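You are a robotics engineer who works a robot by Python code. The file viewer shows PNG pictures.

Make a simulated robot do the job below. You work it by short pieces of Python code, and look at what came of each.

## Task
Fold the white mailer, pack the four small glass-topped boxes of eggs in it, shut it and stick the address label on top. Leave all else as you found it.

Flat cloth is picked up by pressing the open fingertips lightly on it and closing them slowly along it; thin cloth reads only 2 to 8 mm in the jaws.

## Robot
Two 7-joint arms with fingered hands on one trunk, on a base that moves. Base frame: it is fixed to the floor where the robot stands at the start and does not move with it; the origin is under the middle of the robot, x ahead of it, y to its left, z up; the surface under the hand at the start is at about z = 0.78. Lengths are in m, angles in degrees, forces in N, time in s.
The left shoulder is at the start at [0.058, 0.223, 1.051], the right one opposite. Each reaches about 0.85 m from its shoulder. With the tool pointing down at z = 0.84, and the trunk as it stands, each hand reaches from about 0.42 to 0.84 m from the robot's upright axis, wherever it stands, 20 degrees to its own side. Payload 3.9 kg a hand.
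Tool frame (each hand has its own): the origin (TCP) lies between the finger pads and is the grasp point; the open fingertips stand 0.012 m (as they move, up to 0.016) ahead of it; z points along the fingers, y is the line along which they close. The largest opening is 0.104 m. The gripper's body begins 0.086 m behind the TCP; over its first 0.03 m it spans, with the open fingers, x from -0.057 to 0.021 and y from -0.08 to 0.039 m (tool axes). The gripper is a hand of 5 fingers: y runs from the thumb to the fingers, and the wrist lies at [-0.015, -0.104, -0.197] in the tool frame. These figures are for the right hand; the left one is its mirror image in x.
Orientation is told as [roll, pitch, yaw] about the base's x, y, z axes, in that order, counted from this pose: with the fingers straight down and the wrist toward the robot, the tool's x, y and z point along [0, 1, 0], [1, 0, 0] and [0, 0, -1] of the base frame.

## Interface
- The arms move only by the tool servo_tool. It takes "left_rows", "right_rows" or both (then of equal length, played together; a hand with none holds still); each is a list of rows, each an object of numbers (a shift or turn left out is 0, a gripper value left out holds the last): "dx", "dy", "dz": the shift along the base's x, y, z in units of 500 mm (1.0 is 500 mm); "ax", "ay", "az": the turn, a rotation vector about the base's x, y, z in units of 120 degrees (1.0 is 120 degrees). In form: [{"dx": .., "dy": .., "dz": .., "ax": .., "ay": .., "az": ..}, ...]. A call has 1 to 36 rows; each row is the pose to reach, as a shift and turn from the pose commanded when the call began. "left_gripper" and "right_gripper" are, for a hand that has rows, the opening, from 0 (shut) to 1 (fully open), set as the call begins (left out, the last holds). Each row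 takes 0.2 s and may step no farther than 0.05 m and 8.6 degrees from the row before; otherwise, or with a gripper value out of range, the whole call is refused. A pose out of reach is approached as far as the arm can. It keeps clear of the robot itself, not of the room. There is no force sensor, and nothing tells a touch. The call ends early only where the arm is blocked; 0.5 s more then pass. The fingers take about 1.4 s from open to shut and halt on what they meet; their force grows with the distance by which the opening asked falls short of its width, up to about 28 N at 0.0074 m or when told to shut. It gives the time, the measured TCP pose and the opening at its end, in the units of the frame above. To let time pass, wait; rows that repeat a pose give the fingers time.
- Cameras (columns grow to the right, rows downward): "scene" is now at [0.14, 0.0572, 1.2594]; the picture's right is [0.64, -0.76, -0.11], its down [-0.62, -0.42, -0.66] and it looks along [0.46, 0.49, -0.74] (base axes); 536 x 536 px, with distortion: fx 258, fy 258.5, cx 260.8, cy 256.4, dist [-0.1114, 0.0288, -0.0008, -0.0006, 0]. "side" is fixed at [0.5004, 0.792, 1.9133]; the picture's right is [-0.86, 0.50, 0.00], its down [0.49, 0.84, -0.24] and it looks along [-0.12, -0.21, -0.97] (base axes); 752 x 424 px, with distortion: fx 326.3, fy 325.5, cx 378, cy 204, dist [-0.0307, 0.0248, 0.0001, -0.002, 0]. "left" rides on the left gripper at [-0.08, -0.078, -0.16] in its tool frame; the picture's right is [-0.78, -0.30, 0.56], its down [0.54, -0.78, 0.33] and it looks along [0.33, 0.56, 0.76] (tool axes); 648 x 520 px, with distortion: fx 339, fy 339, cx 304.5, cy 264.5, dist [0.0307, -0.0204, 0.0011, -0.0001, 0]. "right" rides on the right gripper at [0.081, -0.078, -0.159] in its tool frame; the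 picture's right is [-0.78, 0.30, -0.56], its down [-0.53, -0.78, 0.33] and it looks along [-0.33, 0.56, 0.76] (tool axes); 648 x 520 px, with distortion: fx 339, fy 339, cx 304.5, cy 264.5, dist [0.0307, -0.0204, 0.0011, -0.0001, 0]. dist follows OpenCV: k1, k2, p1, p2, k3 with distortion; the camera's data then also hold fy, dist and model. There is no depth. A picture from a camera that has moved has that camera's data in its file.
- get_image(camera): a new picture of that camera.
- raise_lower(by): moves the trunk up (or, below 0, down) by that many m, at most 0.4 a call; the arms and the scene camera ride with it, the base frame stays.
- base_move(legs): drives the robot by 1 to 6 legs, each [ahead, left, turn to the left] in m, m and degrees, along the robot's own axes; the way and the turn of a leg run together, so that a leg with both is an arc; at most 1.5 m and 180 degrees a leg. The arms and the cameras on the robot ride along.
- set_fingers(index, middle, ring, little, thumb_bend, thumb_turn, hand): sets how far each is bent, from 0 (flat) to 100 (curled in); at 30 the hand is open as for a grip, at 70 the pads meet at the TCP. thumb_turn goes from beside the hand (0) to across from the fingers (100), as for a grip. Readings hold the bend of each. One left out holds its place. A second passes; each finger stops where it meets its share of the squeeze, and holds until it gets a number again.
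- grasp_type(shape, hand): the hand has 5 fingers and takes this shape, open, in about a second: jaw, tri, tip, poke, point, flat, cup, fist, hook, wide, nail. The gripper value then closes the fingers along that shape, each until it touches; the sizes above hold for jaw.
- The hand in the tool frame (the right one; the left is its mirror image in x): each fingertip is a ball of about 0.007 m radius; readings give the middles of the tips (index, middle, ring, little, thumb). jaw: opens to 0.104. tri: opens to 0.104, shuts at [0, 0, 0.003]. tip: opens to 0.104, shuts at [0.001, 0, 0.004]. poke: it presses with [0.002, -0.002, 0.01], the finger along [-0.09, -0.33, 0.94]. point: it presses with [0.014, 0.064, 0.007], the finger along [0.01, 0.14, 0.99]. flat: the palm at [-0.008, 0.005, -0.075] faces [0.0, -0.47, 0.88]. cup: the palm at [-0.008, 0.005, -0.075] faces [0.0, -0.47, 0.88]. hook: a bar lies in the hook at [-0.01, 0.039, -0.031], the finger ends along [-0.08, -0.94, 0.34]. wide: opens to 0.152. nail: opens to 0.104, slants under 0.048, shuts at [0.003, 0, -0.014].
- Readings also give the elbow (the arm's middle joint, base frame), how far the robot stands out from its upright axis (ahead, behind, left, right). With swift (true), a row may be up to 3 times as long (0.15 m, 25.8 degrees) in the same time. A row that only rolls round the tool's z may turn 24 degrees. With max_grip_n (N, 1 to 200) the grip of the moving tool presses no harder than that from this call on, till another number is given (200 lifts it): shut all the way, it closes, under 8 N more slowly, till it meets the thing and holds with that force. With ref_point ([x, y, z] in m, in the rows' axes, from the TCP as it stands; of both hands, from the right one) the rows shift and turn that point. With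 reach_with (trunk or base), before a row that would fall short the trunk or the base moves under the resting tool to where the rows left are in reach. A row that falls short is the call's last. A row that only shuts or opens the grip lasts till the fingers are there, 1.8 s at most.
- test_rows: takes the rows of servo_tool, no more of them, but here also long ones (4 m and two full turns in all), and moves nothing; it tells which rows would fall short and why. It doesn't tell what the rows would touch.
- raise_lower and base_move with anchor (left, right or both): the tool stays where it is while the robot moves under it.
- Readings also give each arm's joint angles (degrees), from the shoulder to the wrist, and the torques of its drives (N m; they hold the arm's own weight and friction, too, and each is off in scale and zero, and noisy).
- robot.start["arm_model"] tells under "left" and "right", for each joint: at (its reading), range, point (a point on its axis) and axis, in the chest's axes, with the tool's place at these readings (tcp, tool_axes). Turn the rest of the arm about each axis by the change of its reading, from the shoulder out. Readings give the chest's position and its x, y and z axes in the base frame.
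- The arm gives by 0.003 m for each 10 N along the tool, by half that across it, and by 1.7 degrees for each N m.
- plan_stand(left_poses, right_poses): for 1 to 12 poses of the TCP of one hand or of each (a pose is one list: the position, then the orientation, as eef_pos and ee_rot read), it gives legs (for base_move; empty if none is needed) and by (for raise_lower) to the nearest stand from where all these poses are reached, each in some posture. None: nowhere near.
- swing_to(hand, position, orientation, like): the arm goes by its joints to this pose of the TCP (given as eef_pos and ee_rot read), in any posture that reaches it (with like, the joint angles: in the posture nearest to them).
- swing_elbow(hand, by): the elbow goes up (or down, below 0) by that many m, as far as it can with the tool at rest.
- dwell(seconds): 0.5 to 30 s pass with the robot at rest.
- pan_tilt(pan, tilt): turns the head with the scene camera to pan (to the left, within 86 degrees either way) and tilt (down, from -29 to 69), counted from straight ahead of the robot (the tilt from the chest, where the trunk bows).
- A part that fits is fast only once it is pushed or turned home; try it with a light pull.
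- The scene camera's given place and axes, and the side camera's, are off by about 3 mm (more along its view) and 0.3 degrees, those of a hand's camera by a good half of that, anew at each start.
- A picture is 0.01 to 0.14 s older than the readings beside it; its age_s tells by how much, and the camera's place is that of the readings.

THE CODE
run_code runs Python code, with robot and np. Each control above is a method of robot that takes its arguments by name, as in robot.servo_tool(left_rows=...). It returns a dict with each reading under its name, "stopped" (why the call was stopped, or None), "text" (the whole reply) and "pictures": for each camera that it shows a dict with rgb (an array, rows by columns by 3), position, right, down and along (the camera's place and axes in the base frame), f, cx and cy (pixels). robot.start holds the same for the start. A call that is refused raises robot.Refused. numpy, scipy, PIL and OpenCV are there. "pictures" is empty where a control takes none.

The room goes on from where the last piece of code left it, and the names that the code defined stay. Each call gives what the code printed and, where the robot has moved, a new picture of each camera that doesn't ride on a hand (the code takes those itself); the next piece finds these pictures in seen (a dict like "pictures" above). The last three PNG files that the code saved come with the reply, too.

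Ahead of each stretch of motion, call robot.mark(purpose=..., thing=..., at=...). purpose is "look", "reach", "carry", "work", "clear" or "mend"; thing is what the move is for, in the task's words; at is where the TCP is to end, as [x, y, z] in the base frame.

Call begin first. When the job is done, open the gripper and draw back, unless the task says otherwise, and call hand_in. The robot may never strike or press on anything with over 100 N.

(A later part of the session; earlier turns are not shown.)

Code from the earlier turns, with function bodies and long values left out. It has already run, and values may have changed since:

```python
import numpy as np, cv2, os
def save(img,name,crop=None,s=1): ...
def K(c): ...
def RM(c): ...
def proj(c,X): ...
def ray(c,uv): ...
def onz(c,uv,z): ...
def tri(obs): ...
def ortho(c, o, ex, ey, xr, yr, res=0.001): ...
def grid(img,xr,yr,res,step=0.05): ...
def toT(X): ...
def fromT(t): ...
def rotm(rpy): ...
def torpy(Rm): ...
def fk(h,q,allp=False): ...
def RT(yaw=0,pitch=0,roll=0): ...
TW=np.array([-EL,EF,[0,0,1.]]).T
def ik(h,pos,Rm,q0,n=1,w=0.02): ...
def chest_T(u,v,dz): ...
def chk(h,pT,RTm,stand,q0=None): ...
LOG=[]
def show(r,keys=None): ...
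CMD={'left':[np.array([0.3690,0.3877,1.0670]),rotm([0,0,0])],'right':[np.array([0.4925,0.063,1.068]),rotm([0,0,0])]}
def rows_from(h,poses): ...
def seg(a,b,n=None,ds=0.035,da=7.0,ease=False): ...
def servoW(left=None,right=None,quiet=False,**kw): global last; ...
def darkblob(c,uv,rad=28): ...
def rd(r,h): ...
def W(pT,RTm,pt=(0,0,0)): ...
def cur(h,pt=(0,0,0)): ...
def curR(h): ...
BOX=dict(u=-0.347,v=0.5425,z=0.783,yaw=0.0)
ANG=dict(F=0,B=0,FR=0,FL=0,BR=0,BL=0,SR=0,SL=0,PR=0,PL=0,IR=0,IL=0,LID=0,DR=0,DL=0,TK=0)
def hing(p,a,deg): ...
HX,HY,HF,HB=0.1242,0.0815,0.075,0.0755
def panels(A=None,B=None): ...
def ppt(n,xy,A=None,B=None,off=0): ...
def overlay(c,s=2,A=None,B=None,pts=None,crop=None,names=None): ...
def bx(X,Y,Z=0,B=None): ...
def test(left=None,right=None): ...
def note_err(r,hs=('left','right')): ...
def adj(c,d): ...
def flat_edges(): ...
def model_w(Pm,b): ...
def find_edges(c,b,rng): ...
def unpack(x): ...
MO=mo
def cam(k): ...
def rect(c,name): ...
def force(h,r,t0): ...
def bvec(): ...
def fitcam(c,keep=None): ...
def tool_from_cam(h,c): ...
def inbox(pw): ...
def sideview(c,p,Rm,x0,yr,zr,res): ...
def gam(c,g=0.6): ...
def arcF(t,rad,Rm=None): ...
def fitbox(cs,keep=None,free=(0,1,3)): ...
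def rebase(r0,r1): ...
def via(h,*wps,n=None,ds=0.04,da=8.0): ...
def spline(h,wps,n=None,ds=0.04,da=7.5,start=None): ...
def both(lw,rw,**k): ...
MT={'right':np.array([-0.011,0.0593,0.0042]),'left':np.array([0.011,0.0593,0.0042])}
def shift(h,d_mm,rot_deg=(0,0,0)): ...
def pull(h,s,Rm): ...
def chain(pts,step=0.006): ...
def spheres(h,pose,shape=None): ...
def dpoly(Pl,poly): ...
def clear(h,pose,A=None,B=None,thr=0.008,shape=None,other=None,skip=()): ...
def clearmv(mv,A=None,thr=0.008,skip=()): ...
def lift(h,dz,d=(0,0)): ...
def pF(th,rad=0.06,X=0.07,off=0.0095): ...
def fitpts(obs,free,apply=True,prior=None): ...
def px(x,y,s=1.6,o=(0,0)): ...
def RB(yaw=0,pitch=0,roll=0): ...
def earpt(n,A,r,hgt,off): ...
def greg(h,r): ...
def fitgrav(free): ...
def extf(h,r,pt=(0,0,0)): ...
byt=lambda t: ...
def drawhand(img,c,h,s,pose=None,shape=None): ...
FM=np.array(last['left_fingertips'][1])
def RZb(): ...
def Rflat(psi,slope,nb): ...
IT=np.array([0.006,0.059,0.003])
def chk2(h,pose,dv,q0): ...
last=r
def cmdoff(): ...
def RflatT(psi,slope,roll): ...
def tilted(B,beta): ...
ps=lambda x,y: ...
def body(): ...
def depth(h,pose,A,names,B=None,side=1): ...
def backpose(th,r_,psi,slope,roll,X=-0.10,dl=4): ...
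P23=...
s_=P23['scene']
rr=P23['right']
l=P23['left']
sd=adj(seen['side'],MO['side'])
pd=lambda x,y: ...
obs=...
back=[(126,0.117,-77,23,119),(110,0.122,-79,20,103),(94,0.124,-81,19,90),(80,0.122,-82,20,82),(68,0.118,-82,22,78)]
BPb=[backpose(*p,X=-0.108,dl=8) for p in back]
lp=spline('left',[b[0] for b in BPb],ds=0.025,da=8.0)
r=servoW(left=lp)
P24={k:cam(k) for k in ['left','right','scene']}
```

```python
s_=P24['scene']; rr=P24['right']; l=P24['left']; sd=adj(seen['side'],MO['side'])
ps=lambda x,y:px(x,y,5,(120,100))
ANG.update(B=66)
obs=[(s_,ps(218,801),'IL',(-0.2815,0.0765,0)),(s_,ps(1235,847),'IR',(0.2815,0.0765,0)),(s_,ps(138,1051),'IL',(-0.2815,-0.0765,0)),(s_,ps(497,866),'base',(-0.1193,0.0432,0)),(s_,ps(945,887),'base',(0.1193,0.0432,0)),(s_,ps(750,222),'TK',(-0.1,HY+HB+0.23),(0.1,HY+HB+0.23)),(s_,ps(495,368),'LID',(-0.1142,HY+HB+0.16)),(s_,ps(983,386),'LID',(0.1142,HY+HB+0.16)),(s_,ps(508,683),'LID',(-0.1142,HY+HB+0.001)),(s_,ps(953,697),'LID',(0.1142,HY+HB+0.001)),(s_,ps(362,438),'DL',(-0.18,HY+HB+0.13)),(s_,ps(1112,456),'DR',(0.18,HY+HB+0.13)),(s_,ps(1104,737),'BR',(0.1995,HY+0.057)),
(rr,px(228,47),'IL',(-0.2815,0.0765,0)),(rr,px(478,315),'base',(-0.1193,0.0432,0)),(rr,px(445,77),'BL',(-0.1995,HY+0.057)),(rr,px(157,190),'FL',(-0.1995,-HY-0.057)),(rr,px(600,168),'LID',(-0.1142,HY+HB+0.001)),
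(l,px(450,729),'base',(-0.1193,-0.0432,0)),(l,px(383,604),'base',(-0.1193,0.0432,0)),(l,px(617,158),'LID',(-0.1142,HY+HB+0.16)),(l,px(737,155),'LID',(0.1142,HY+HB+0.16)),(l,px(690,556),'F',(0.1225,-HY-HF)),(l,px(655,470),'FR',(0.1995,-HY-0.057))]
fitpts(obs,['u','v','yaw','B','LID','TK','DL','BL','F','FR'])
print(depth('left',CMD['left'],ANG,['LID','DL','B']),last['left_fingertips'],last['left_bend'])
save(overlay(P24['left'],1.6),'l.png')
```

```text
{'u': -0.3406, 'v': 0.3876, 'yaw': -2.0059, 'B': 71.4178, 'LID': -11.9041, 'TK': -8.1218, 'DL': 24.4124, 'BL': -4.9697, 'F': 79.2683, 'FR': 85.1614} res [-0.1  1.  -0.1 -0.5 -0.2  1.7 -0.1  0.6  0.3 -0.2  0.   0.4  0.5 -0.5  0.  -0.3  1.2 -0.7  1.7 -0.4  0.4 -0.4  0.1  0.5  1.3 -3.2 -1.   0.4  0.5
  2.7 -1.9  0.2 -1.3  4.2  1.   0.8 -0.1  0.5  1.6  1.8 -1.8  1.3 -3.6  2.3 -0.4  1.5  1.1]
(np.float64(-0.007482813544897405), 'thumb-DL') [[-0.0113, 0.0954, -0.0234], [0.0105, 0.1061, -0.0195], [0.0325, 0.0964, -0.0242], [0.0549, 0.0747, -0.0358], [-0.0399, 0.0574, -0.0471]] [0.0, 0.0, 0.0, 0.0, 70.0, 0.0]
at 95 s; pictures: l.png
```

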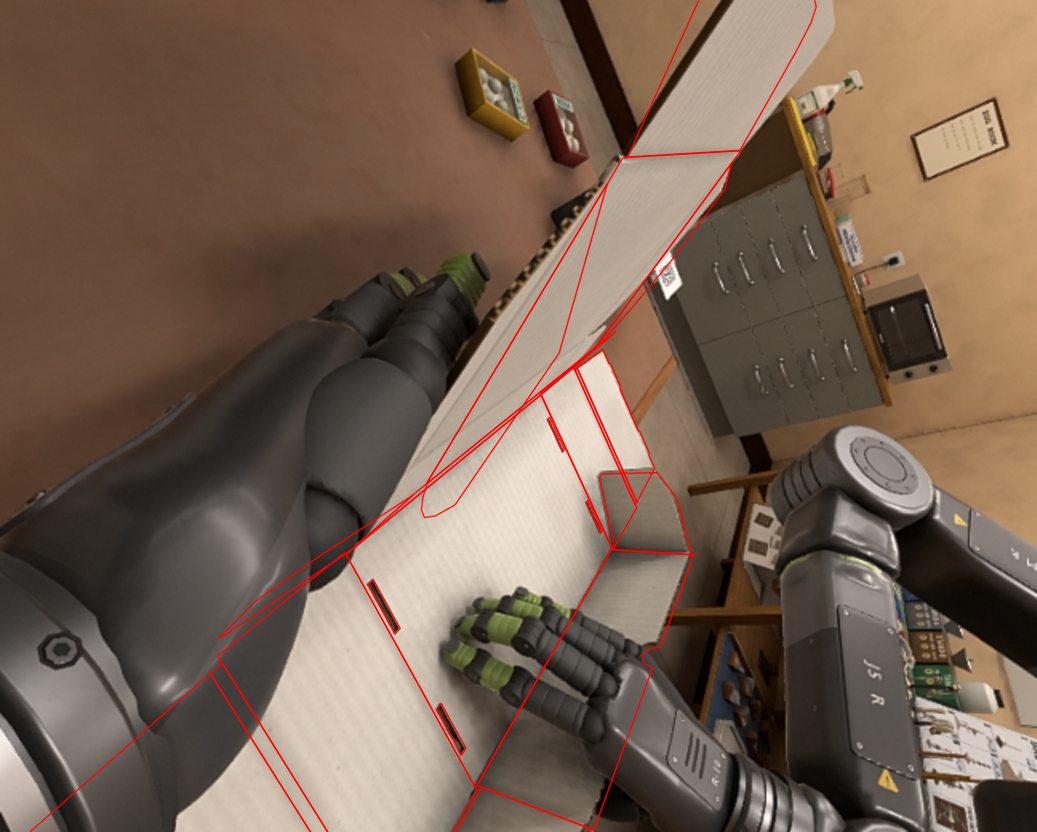

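```python
ANG.update(DL=3,BL=0)
p0=inbox(TW@cur('left',FM)); print(p0)
tg=W(bx(p0[0]-0.055,p0[1]+0.012,p0[2]-0.012),Rflat(-78,28,(0,-0.97,0.0)),FM)
lp=spline('left',[tg],ds=0.02); test(left=lp)
robot.mark(purpose='reach',thing='white mailer: left back ear',at=lp[-1][0].tolist())
r=servoW(left=lp); print(extf('left',r,FM),extf('right',r,MT['right']))
P25={k:cam(k) for k in ['left','right','scene']}
save(overlay(P25['left'],1.6),'l.png'); save(overlay(P25['right'],1.6),'r.png'); save(overlay(P25['scene'],5,crop=(120,100,390,350)),'s.png')
```

```text
[-0.1067  0.1811  0.0879]
every row is in reach
left fingertips at the last pose, as now bent (base frame): [[0.36, 0.673, 0.882], [0.364, 0.677, 0.857], [0.354, 0.693, 0.843], [0.335, 0.719, 0.834], [0.337, 0.69, 0.927]]
left err [-0.7554  0.3165 -0.6717] rot [-0.1799 -0.1452 -0.1062] w 0.0961 q [59.7, 27.7, -37.4, 40.0, 106.6, -94.0, -3.8]
[-0.1  0.1 -0.4] [-0.4 -0.7 14. ]
at 96 s; pictures: scene, side, l.png, r.png, s.png
```

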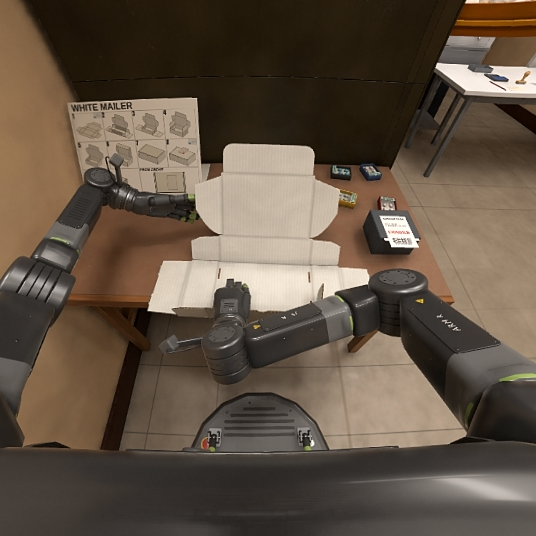

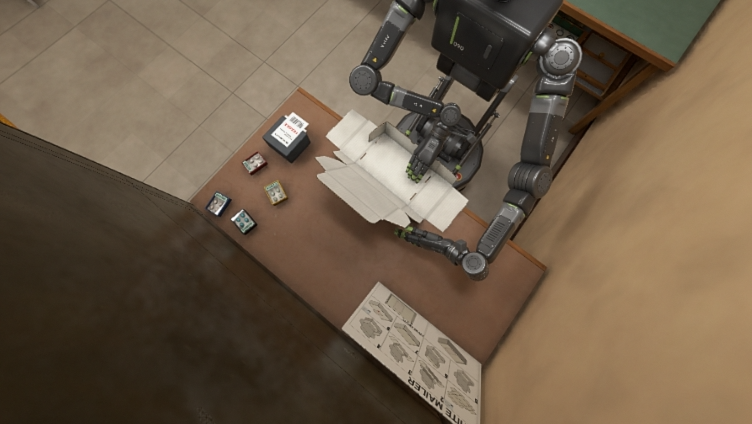

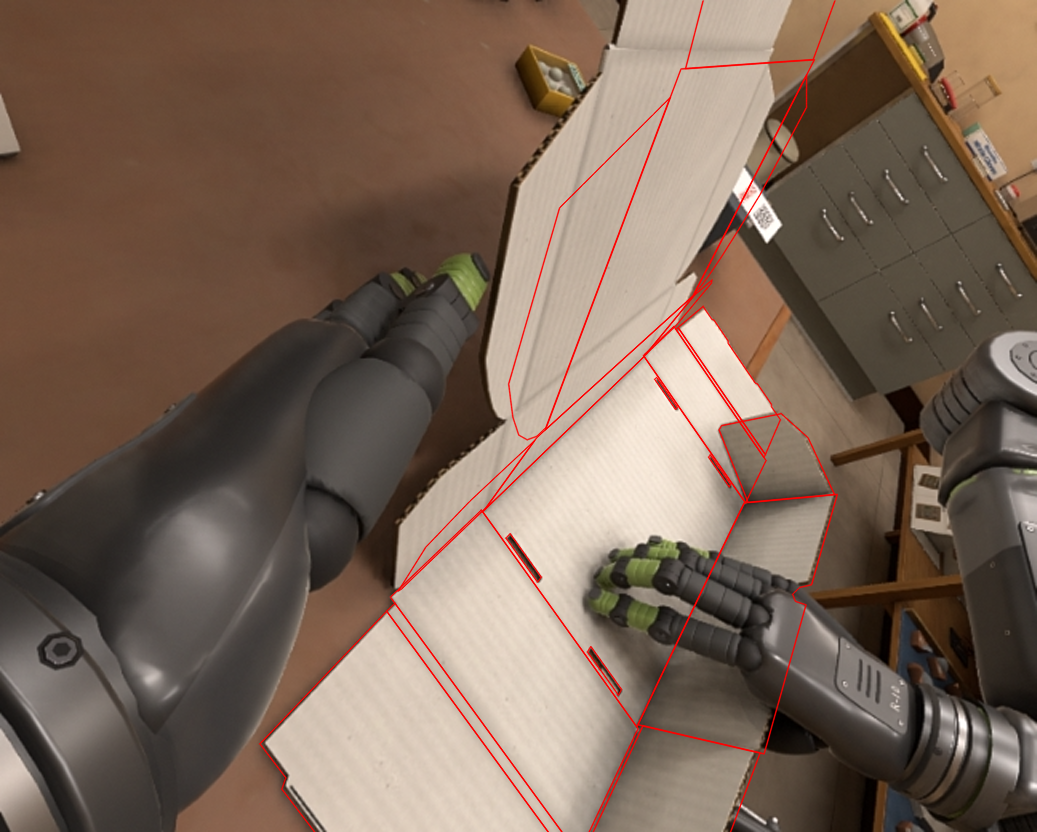

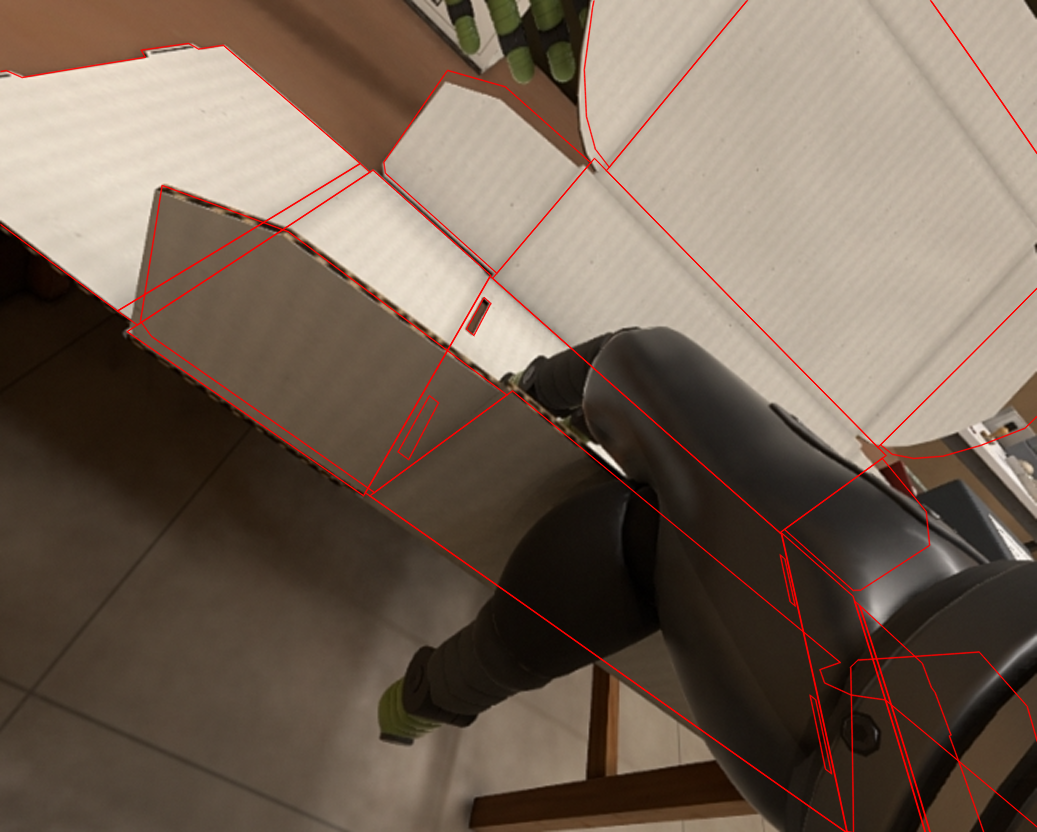

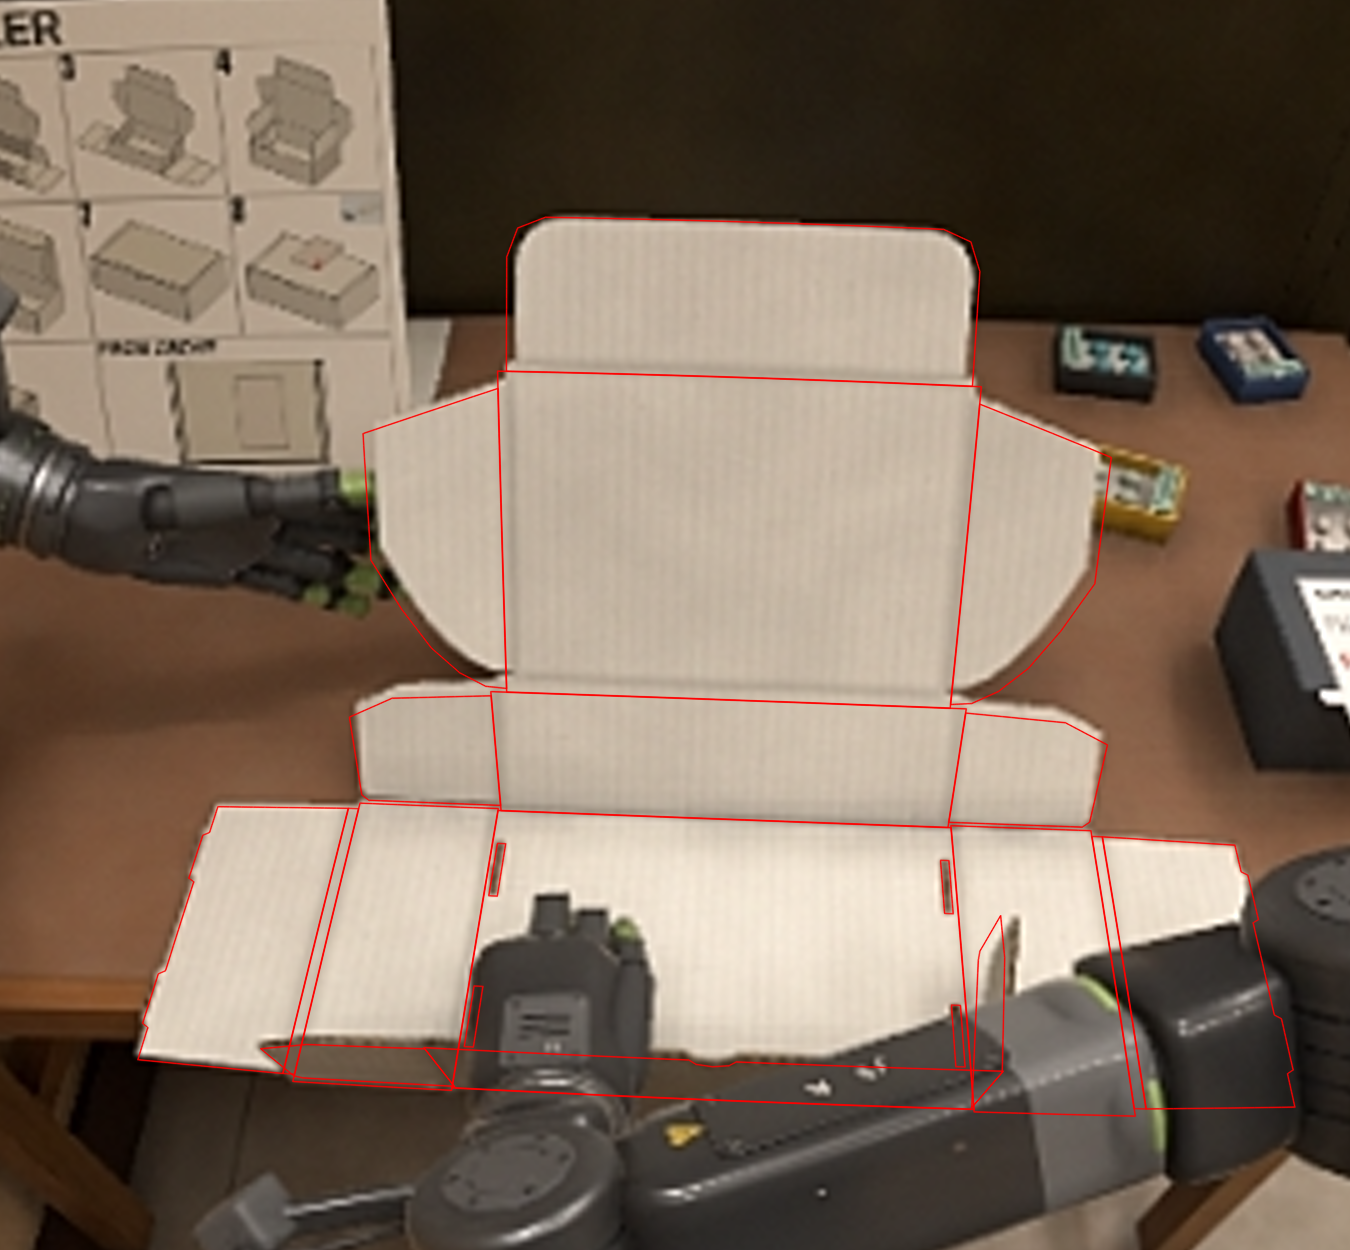

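```python
P={k:cam(k) for k in ['left','right','scene','side']}
save(overlay(gam(P['scene']),2),'a.png')
save(overlay(gam(P['right']),1.6),'b.png')
save(overlay(gam(P['left']),1.6),'c.png')
```

```text
at 96 s; pictures: a.png, b.png, c.png
```

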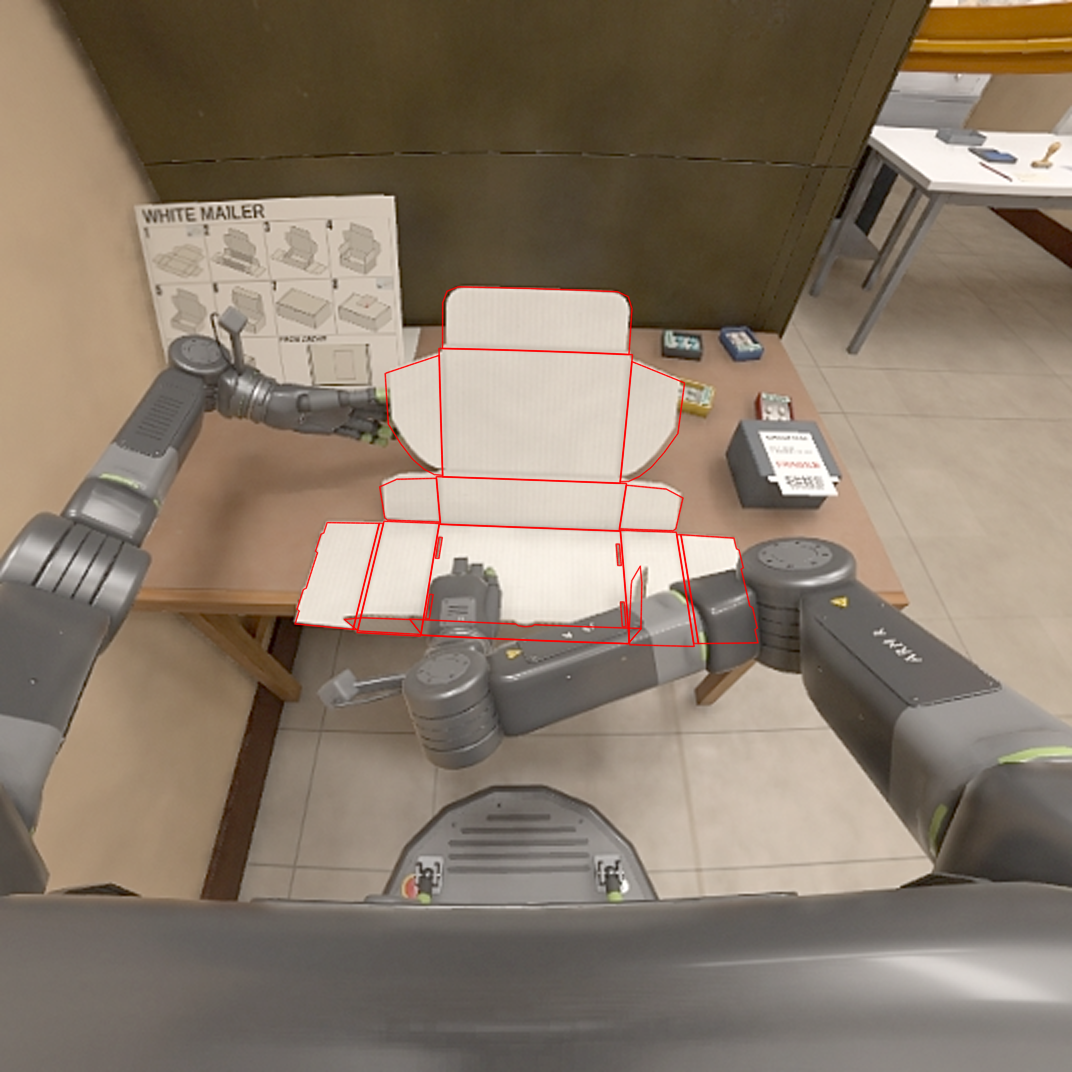

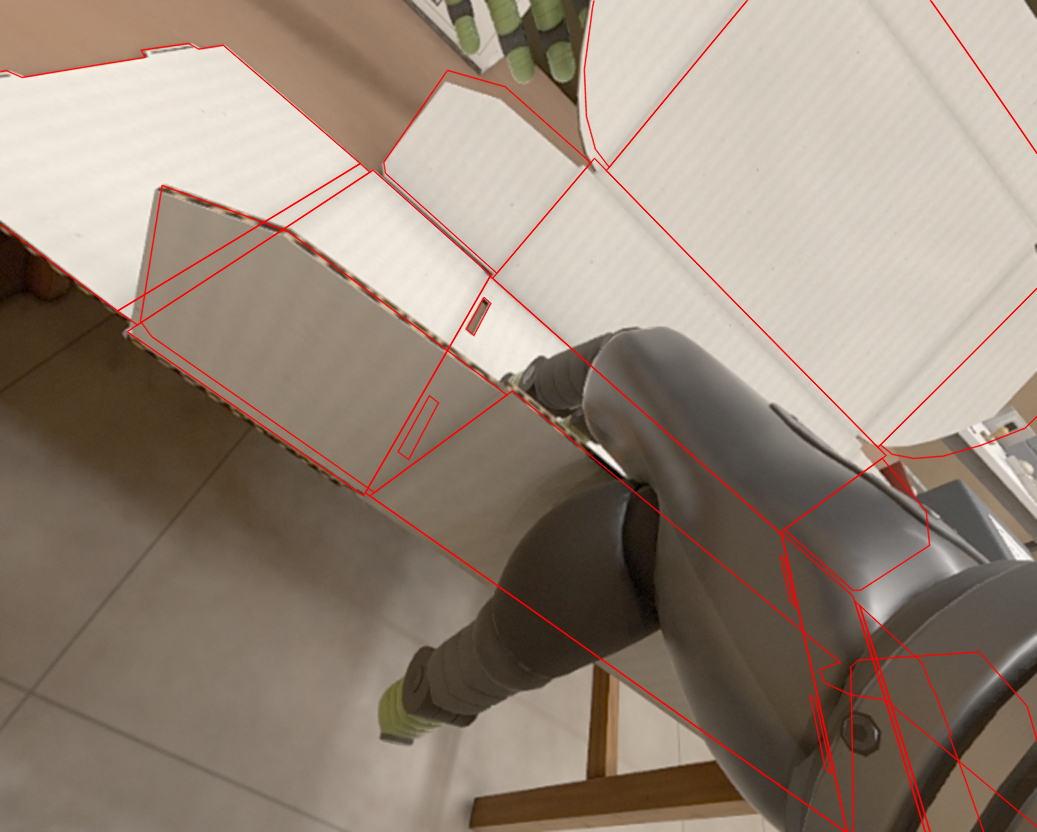

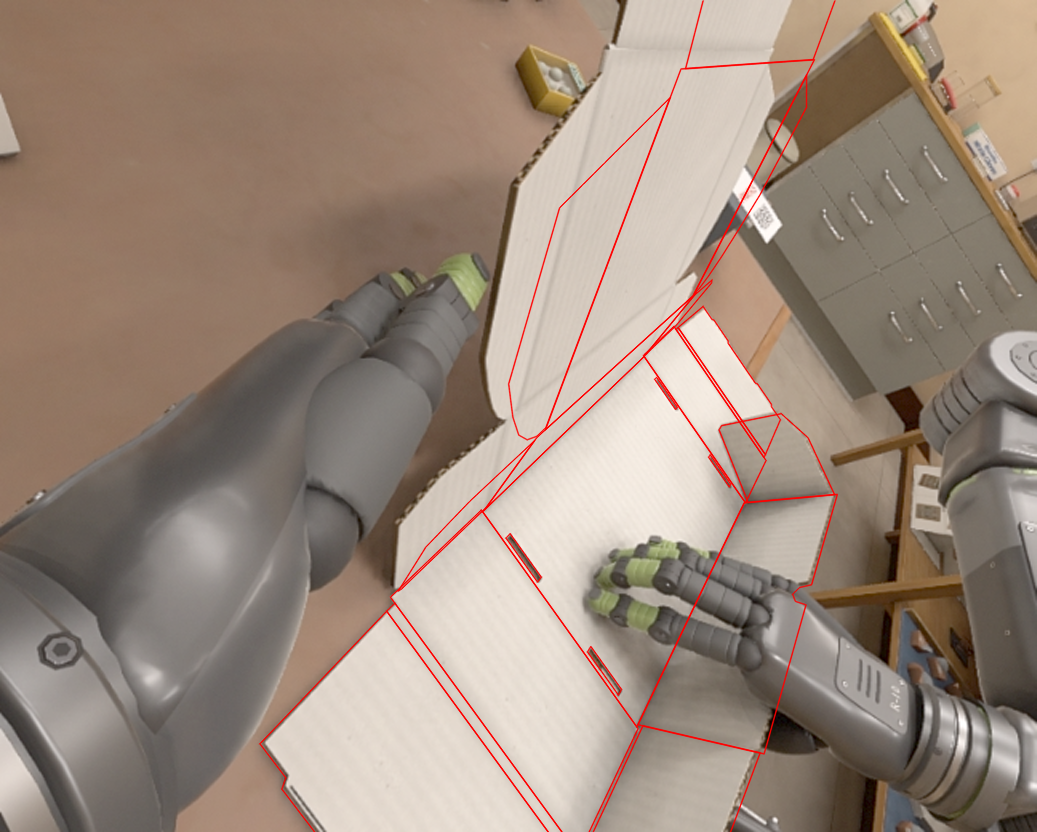

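```python
yl=HY+HB; print(HB,HF)
cl,cr=P['left'],P['right']
obs=[(cl,px(611,47),'LID',(-0.1142,yl+0.16,0)),(cl,px(772,49),'LID',(0.1142,yl+0.16,0)),
(cl,px(517,183),'DL',(-0.18,yl+0.13,0)),(cl,px(398,522),'BL',(-0.1995,HY+0.057)),
(cr,px(446,81),'BL',(-0.1995,HY+0.057,0)),(cr,px(500,99),'BL',(-0.175,HY+0.0695,0)),(cr,px(588,166),'B',(-0.1225,yl,0)),
(cr,px(860,438),'B',(0.1225,yl,0)),(cl,px(695,273),'BR',(0.1995,HY+0.057,0))]
A,B=fitpts(obs[:7],['B','LID','DL','BL'])
save(overlay(gam(P['scene']),4,crop=(120,120,420,350)),'a.png')
save(overlay(gam(P['right']),1.6),'b.png')
save(overlay(gam(P['left']),1.6),'c.png')
print(extf('left',last),extf('right',last,IT))
```

```text
0.0755 0.075
{'B': 51.6443, 'LID': 8.0981, 'DL': 11.9262, 'BL': 2.5483} res [ 0.9 -3.1  1.2 -2.5  0.2 -0.4 -0.9  0.1  1.  -0.8  0.4 -0.4 -4.4  0.1]
[-0.1  0.2 -0.4] [ 0.1 -0.6 13.6]
at 96 s; pictures: a.png, b.png, c.png
```

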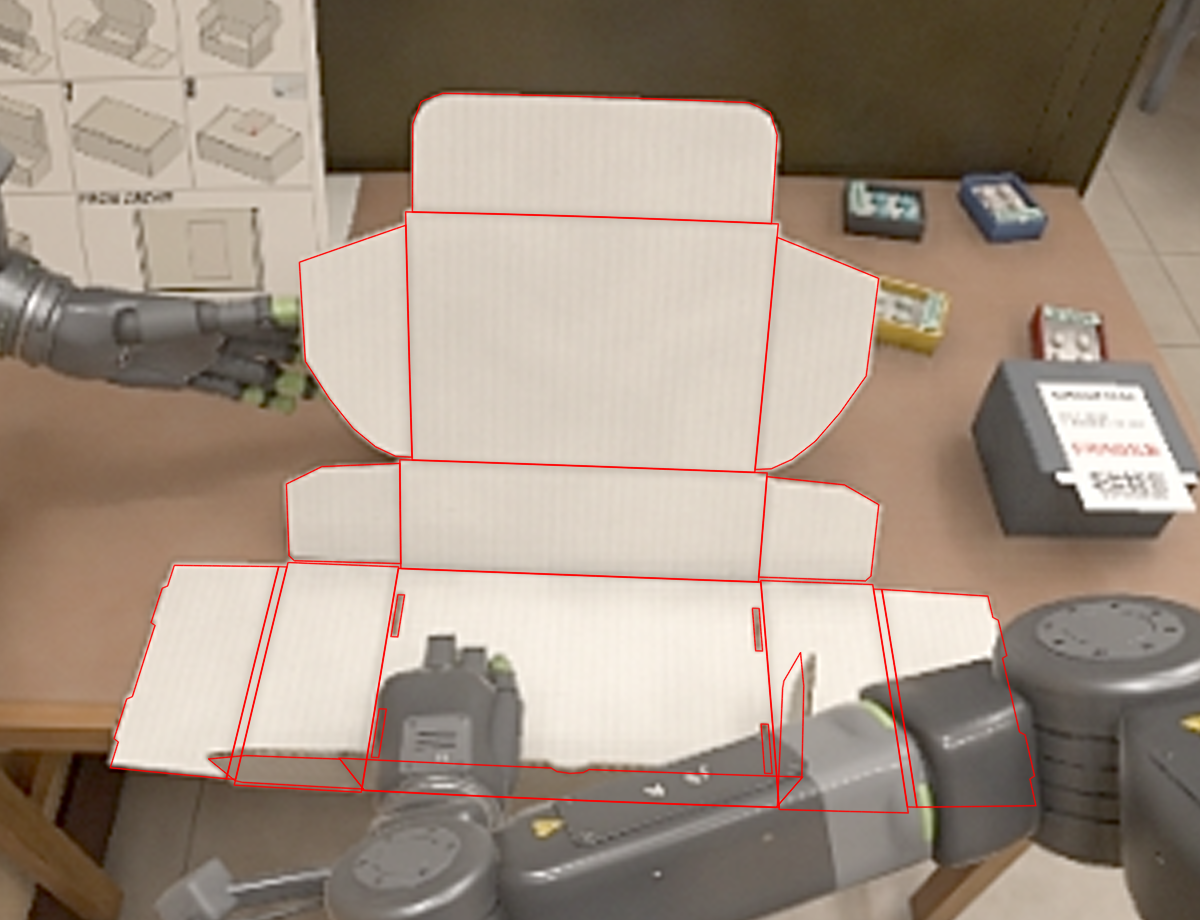

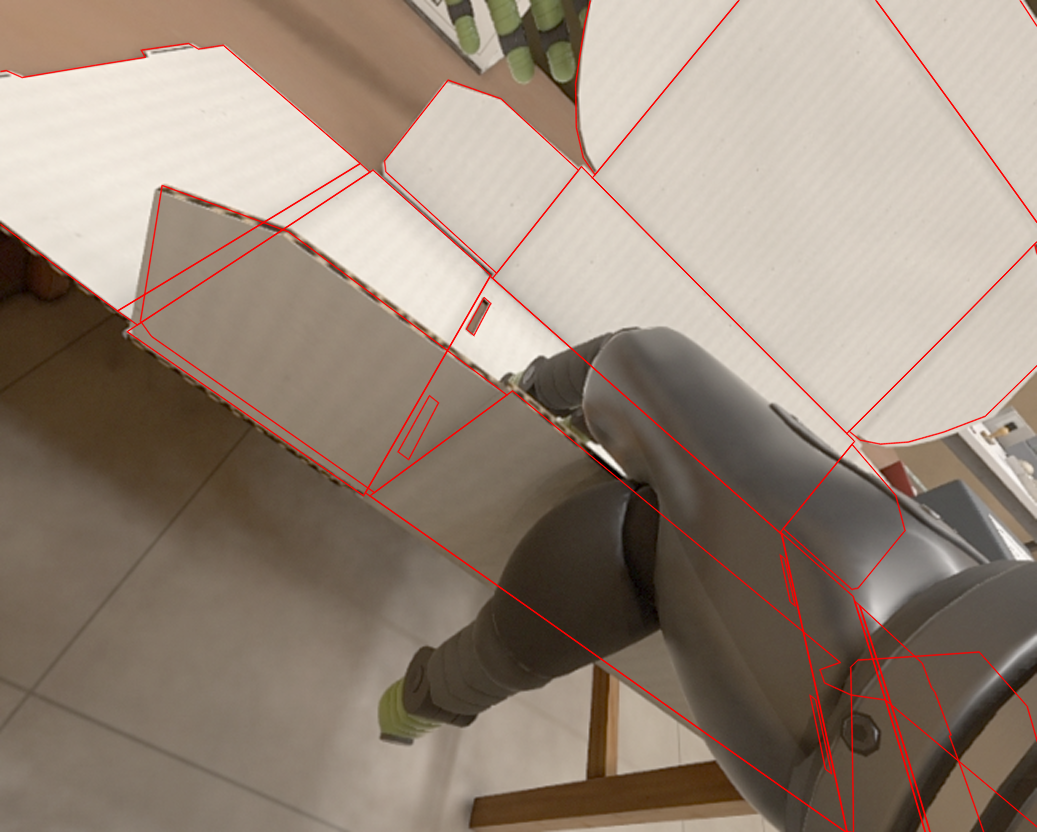

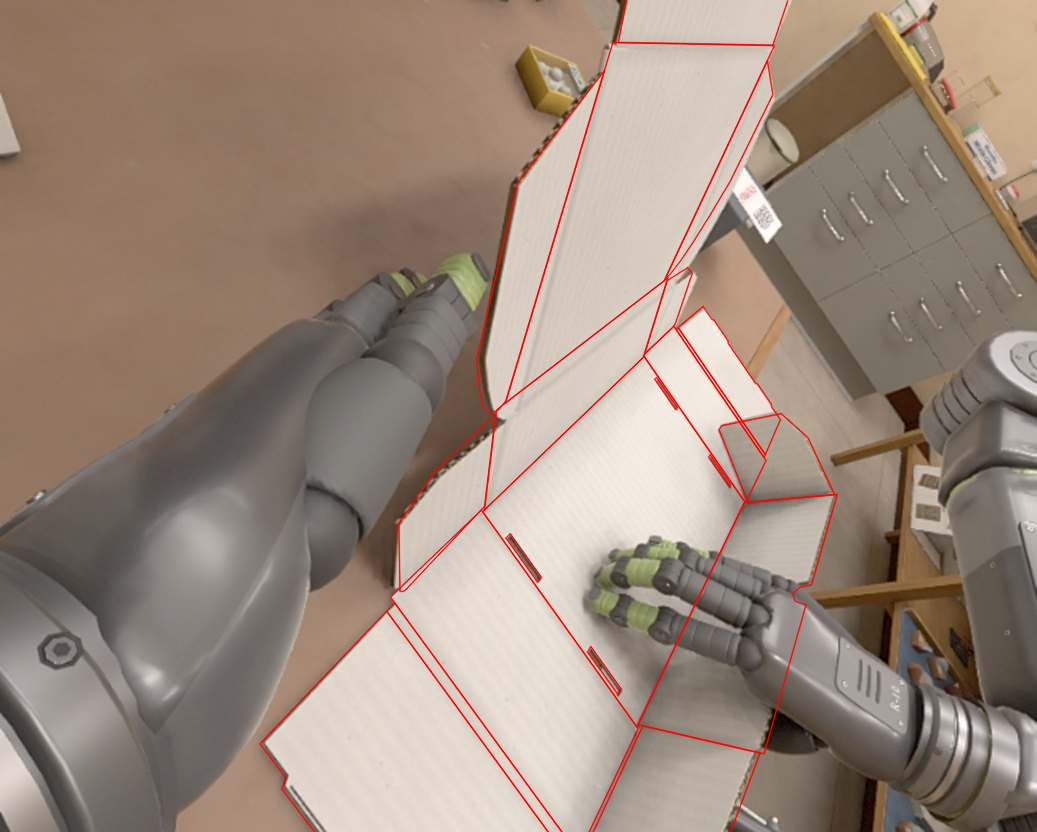

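```python
names=[n for n in globals() if n.startswith('P') and n[1:].isdigit()]
print(names, len(LOG))
for r in LOG[-9:]:
    print(r['t'], np.round(inbox(np.array(r['left_eef_pos'])+rotm(r['left_ee_rot'])@FM),3), extf('left',r,FM), extf('right',r,IT), list(r['pictures'].keys()))
ims=[]
for n in ['P22','P23','P24','P25']:
    if n in globals():
        d=globals()[n]; print(n,list(d.keys()))
        ims.append(np.hstack([gam(d['left'])['rgb'],gam(d['right'])['rgb']]))
save(np.vstack(ims[:2]),'a.png'); save(np.vstack(ims[2:]),'b.png')
```

```text
['P0', 'P1', 'P2', 'P3', 'P4', 'P5', 'P6', 'P7', 'P8', 'P9', 'P10', 'P11', 'P12', 'P13', 'P14', 'P15', 'P16', 'P17', 'P18', 'P19', 'P20', 'P21', 'P22', 'P23', 'P24', 'P25'] 30
70.5 [-0.167  0.113  0.224] [ 0.2  0.  -0.2] [-0.4  0.  -0.2] []
71.6 [-0.167  0.113  0.224] [ 0.2 -0.  -0.2] [-0.4  0.3 -0.2] []
76.6 [-0.167  0.113  0.224] [ 0.3  0.  -0.2] [-0.5  0.  -0.1] []
78.4 [-0.171  0.197  0.225] [ 0.8  0.3 -0. ] [-0.8  0.8 -0.7] []
83.9 [-0.223  0.187  0.017] [ 0.7  0.3 -0.6] [-0.5  0.4  3.3] []
87.4 [-0.12   0.216  0.018] [ 0.4  1.6 -3.3] [ 1.  -4.8 12.2] []
91.8 [-0.102 -0.001  0.083] [-1.9  3.1  7.8] [-0.3  2.3 12.1] []
94.5 [-0.106  0.183  0.09 ] [ 0.3  0.1 -0.3] [ 0.4 -0.3 14. ] []
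96.4 [-0.162  0.193  0.075] [-0.1  0.1 -0.4] [ 0.1 -0.6 13.6] []
P22 ['left', 'right', 'scene']
P23 ['left', 'right', 'scene']
P24 ['left', 'right', 'scene']
P25 ['left', 'right', 'scene']
at 96 s; pictures: a.png, b.png
```

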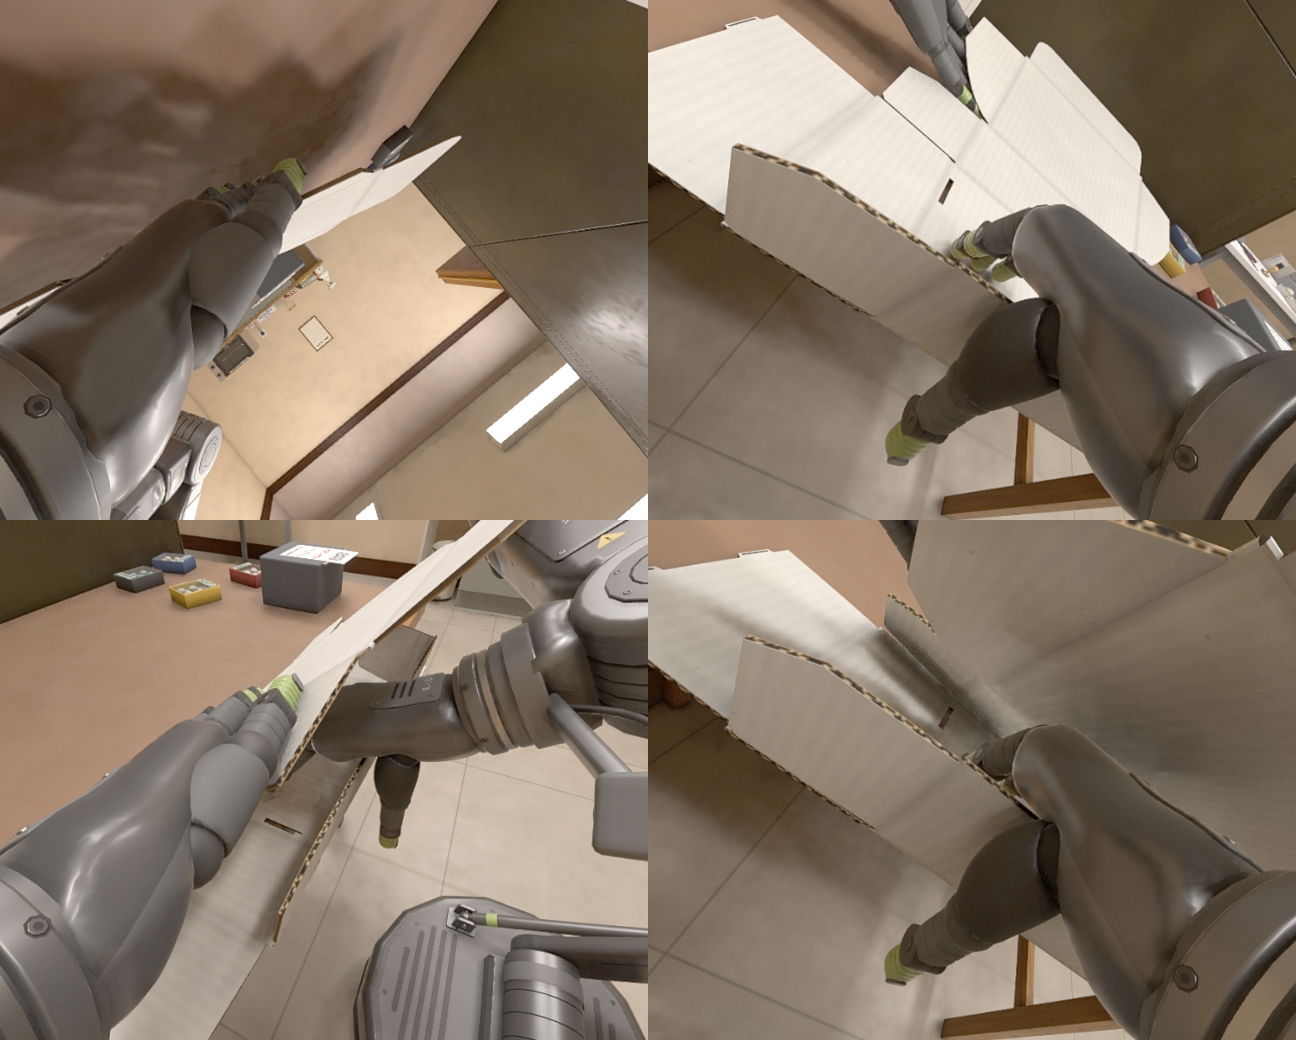

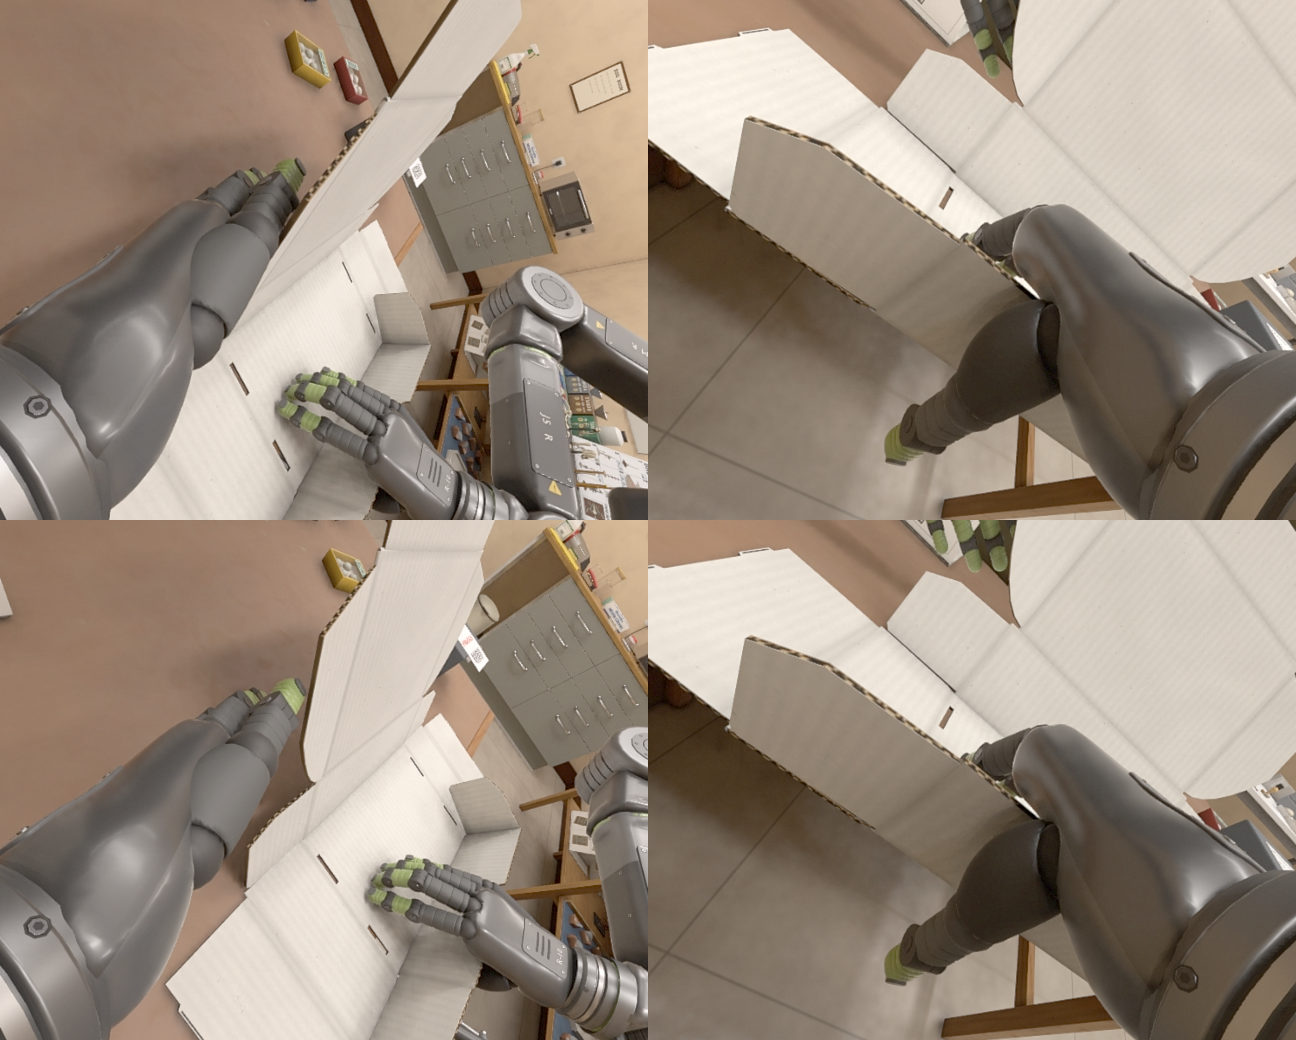

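```python
A=dict(ANG,B=135,LID=0,DL=4,BL=0,TK=-8)
save(overlay(gam(P23['right']),1.6,A),'a.png'); save(overlay(gam(P23['left']),1.6,A),'b.png'); save(overlay(gam(P23['scene']),4,A,crop=(120,150,420,400)),'c.png')
```

```text
at 96 s; pictures: a.png, b.png, c.png
```

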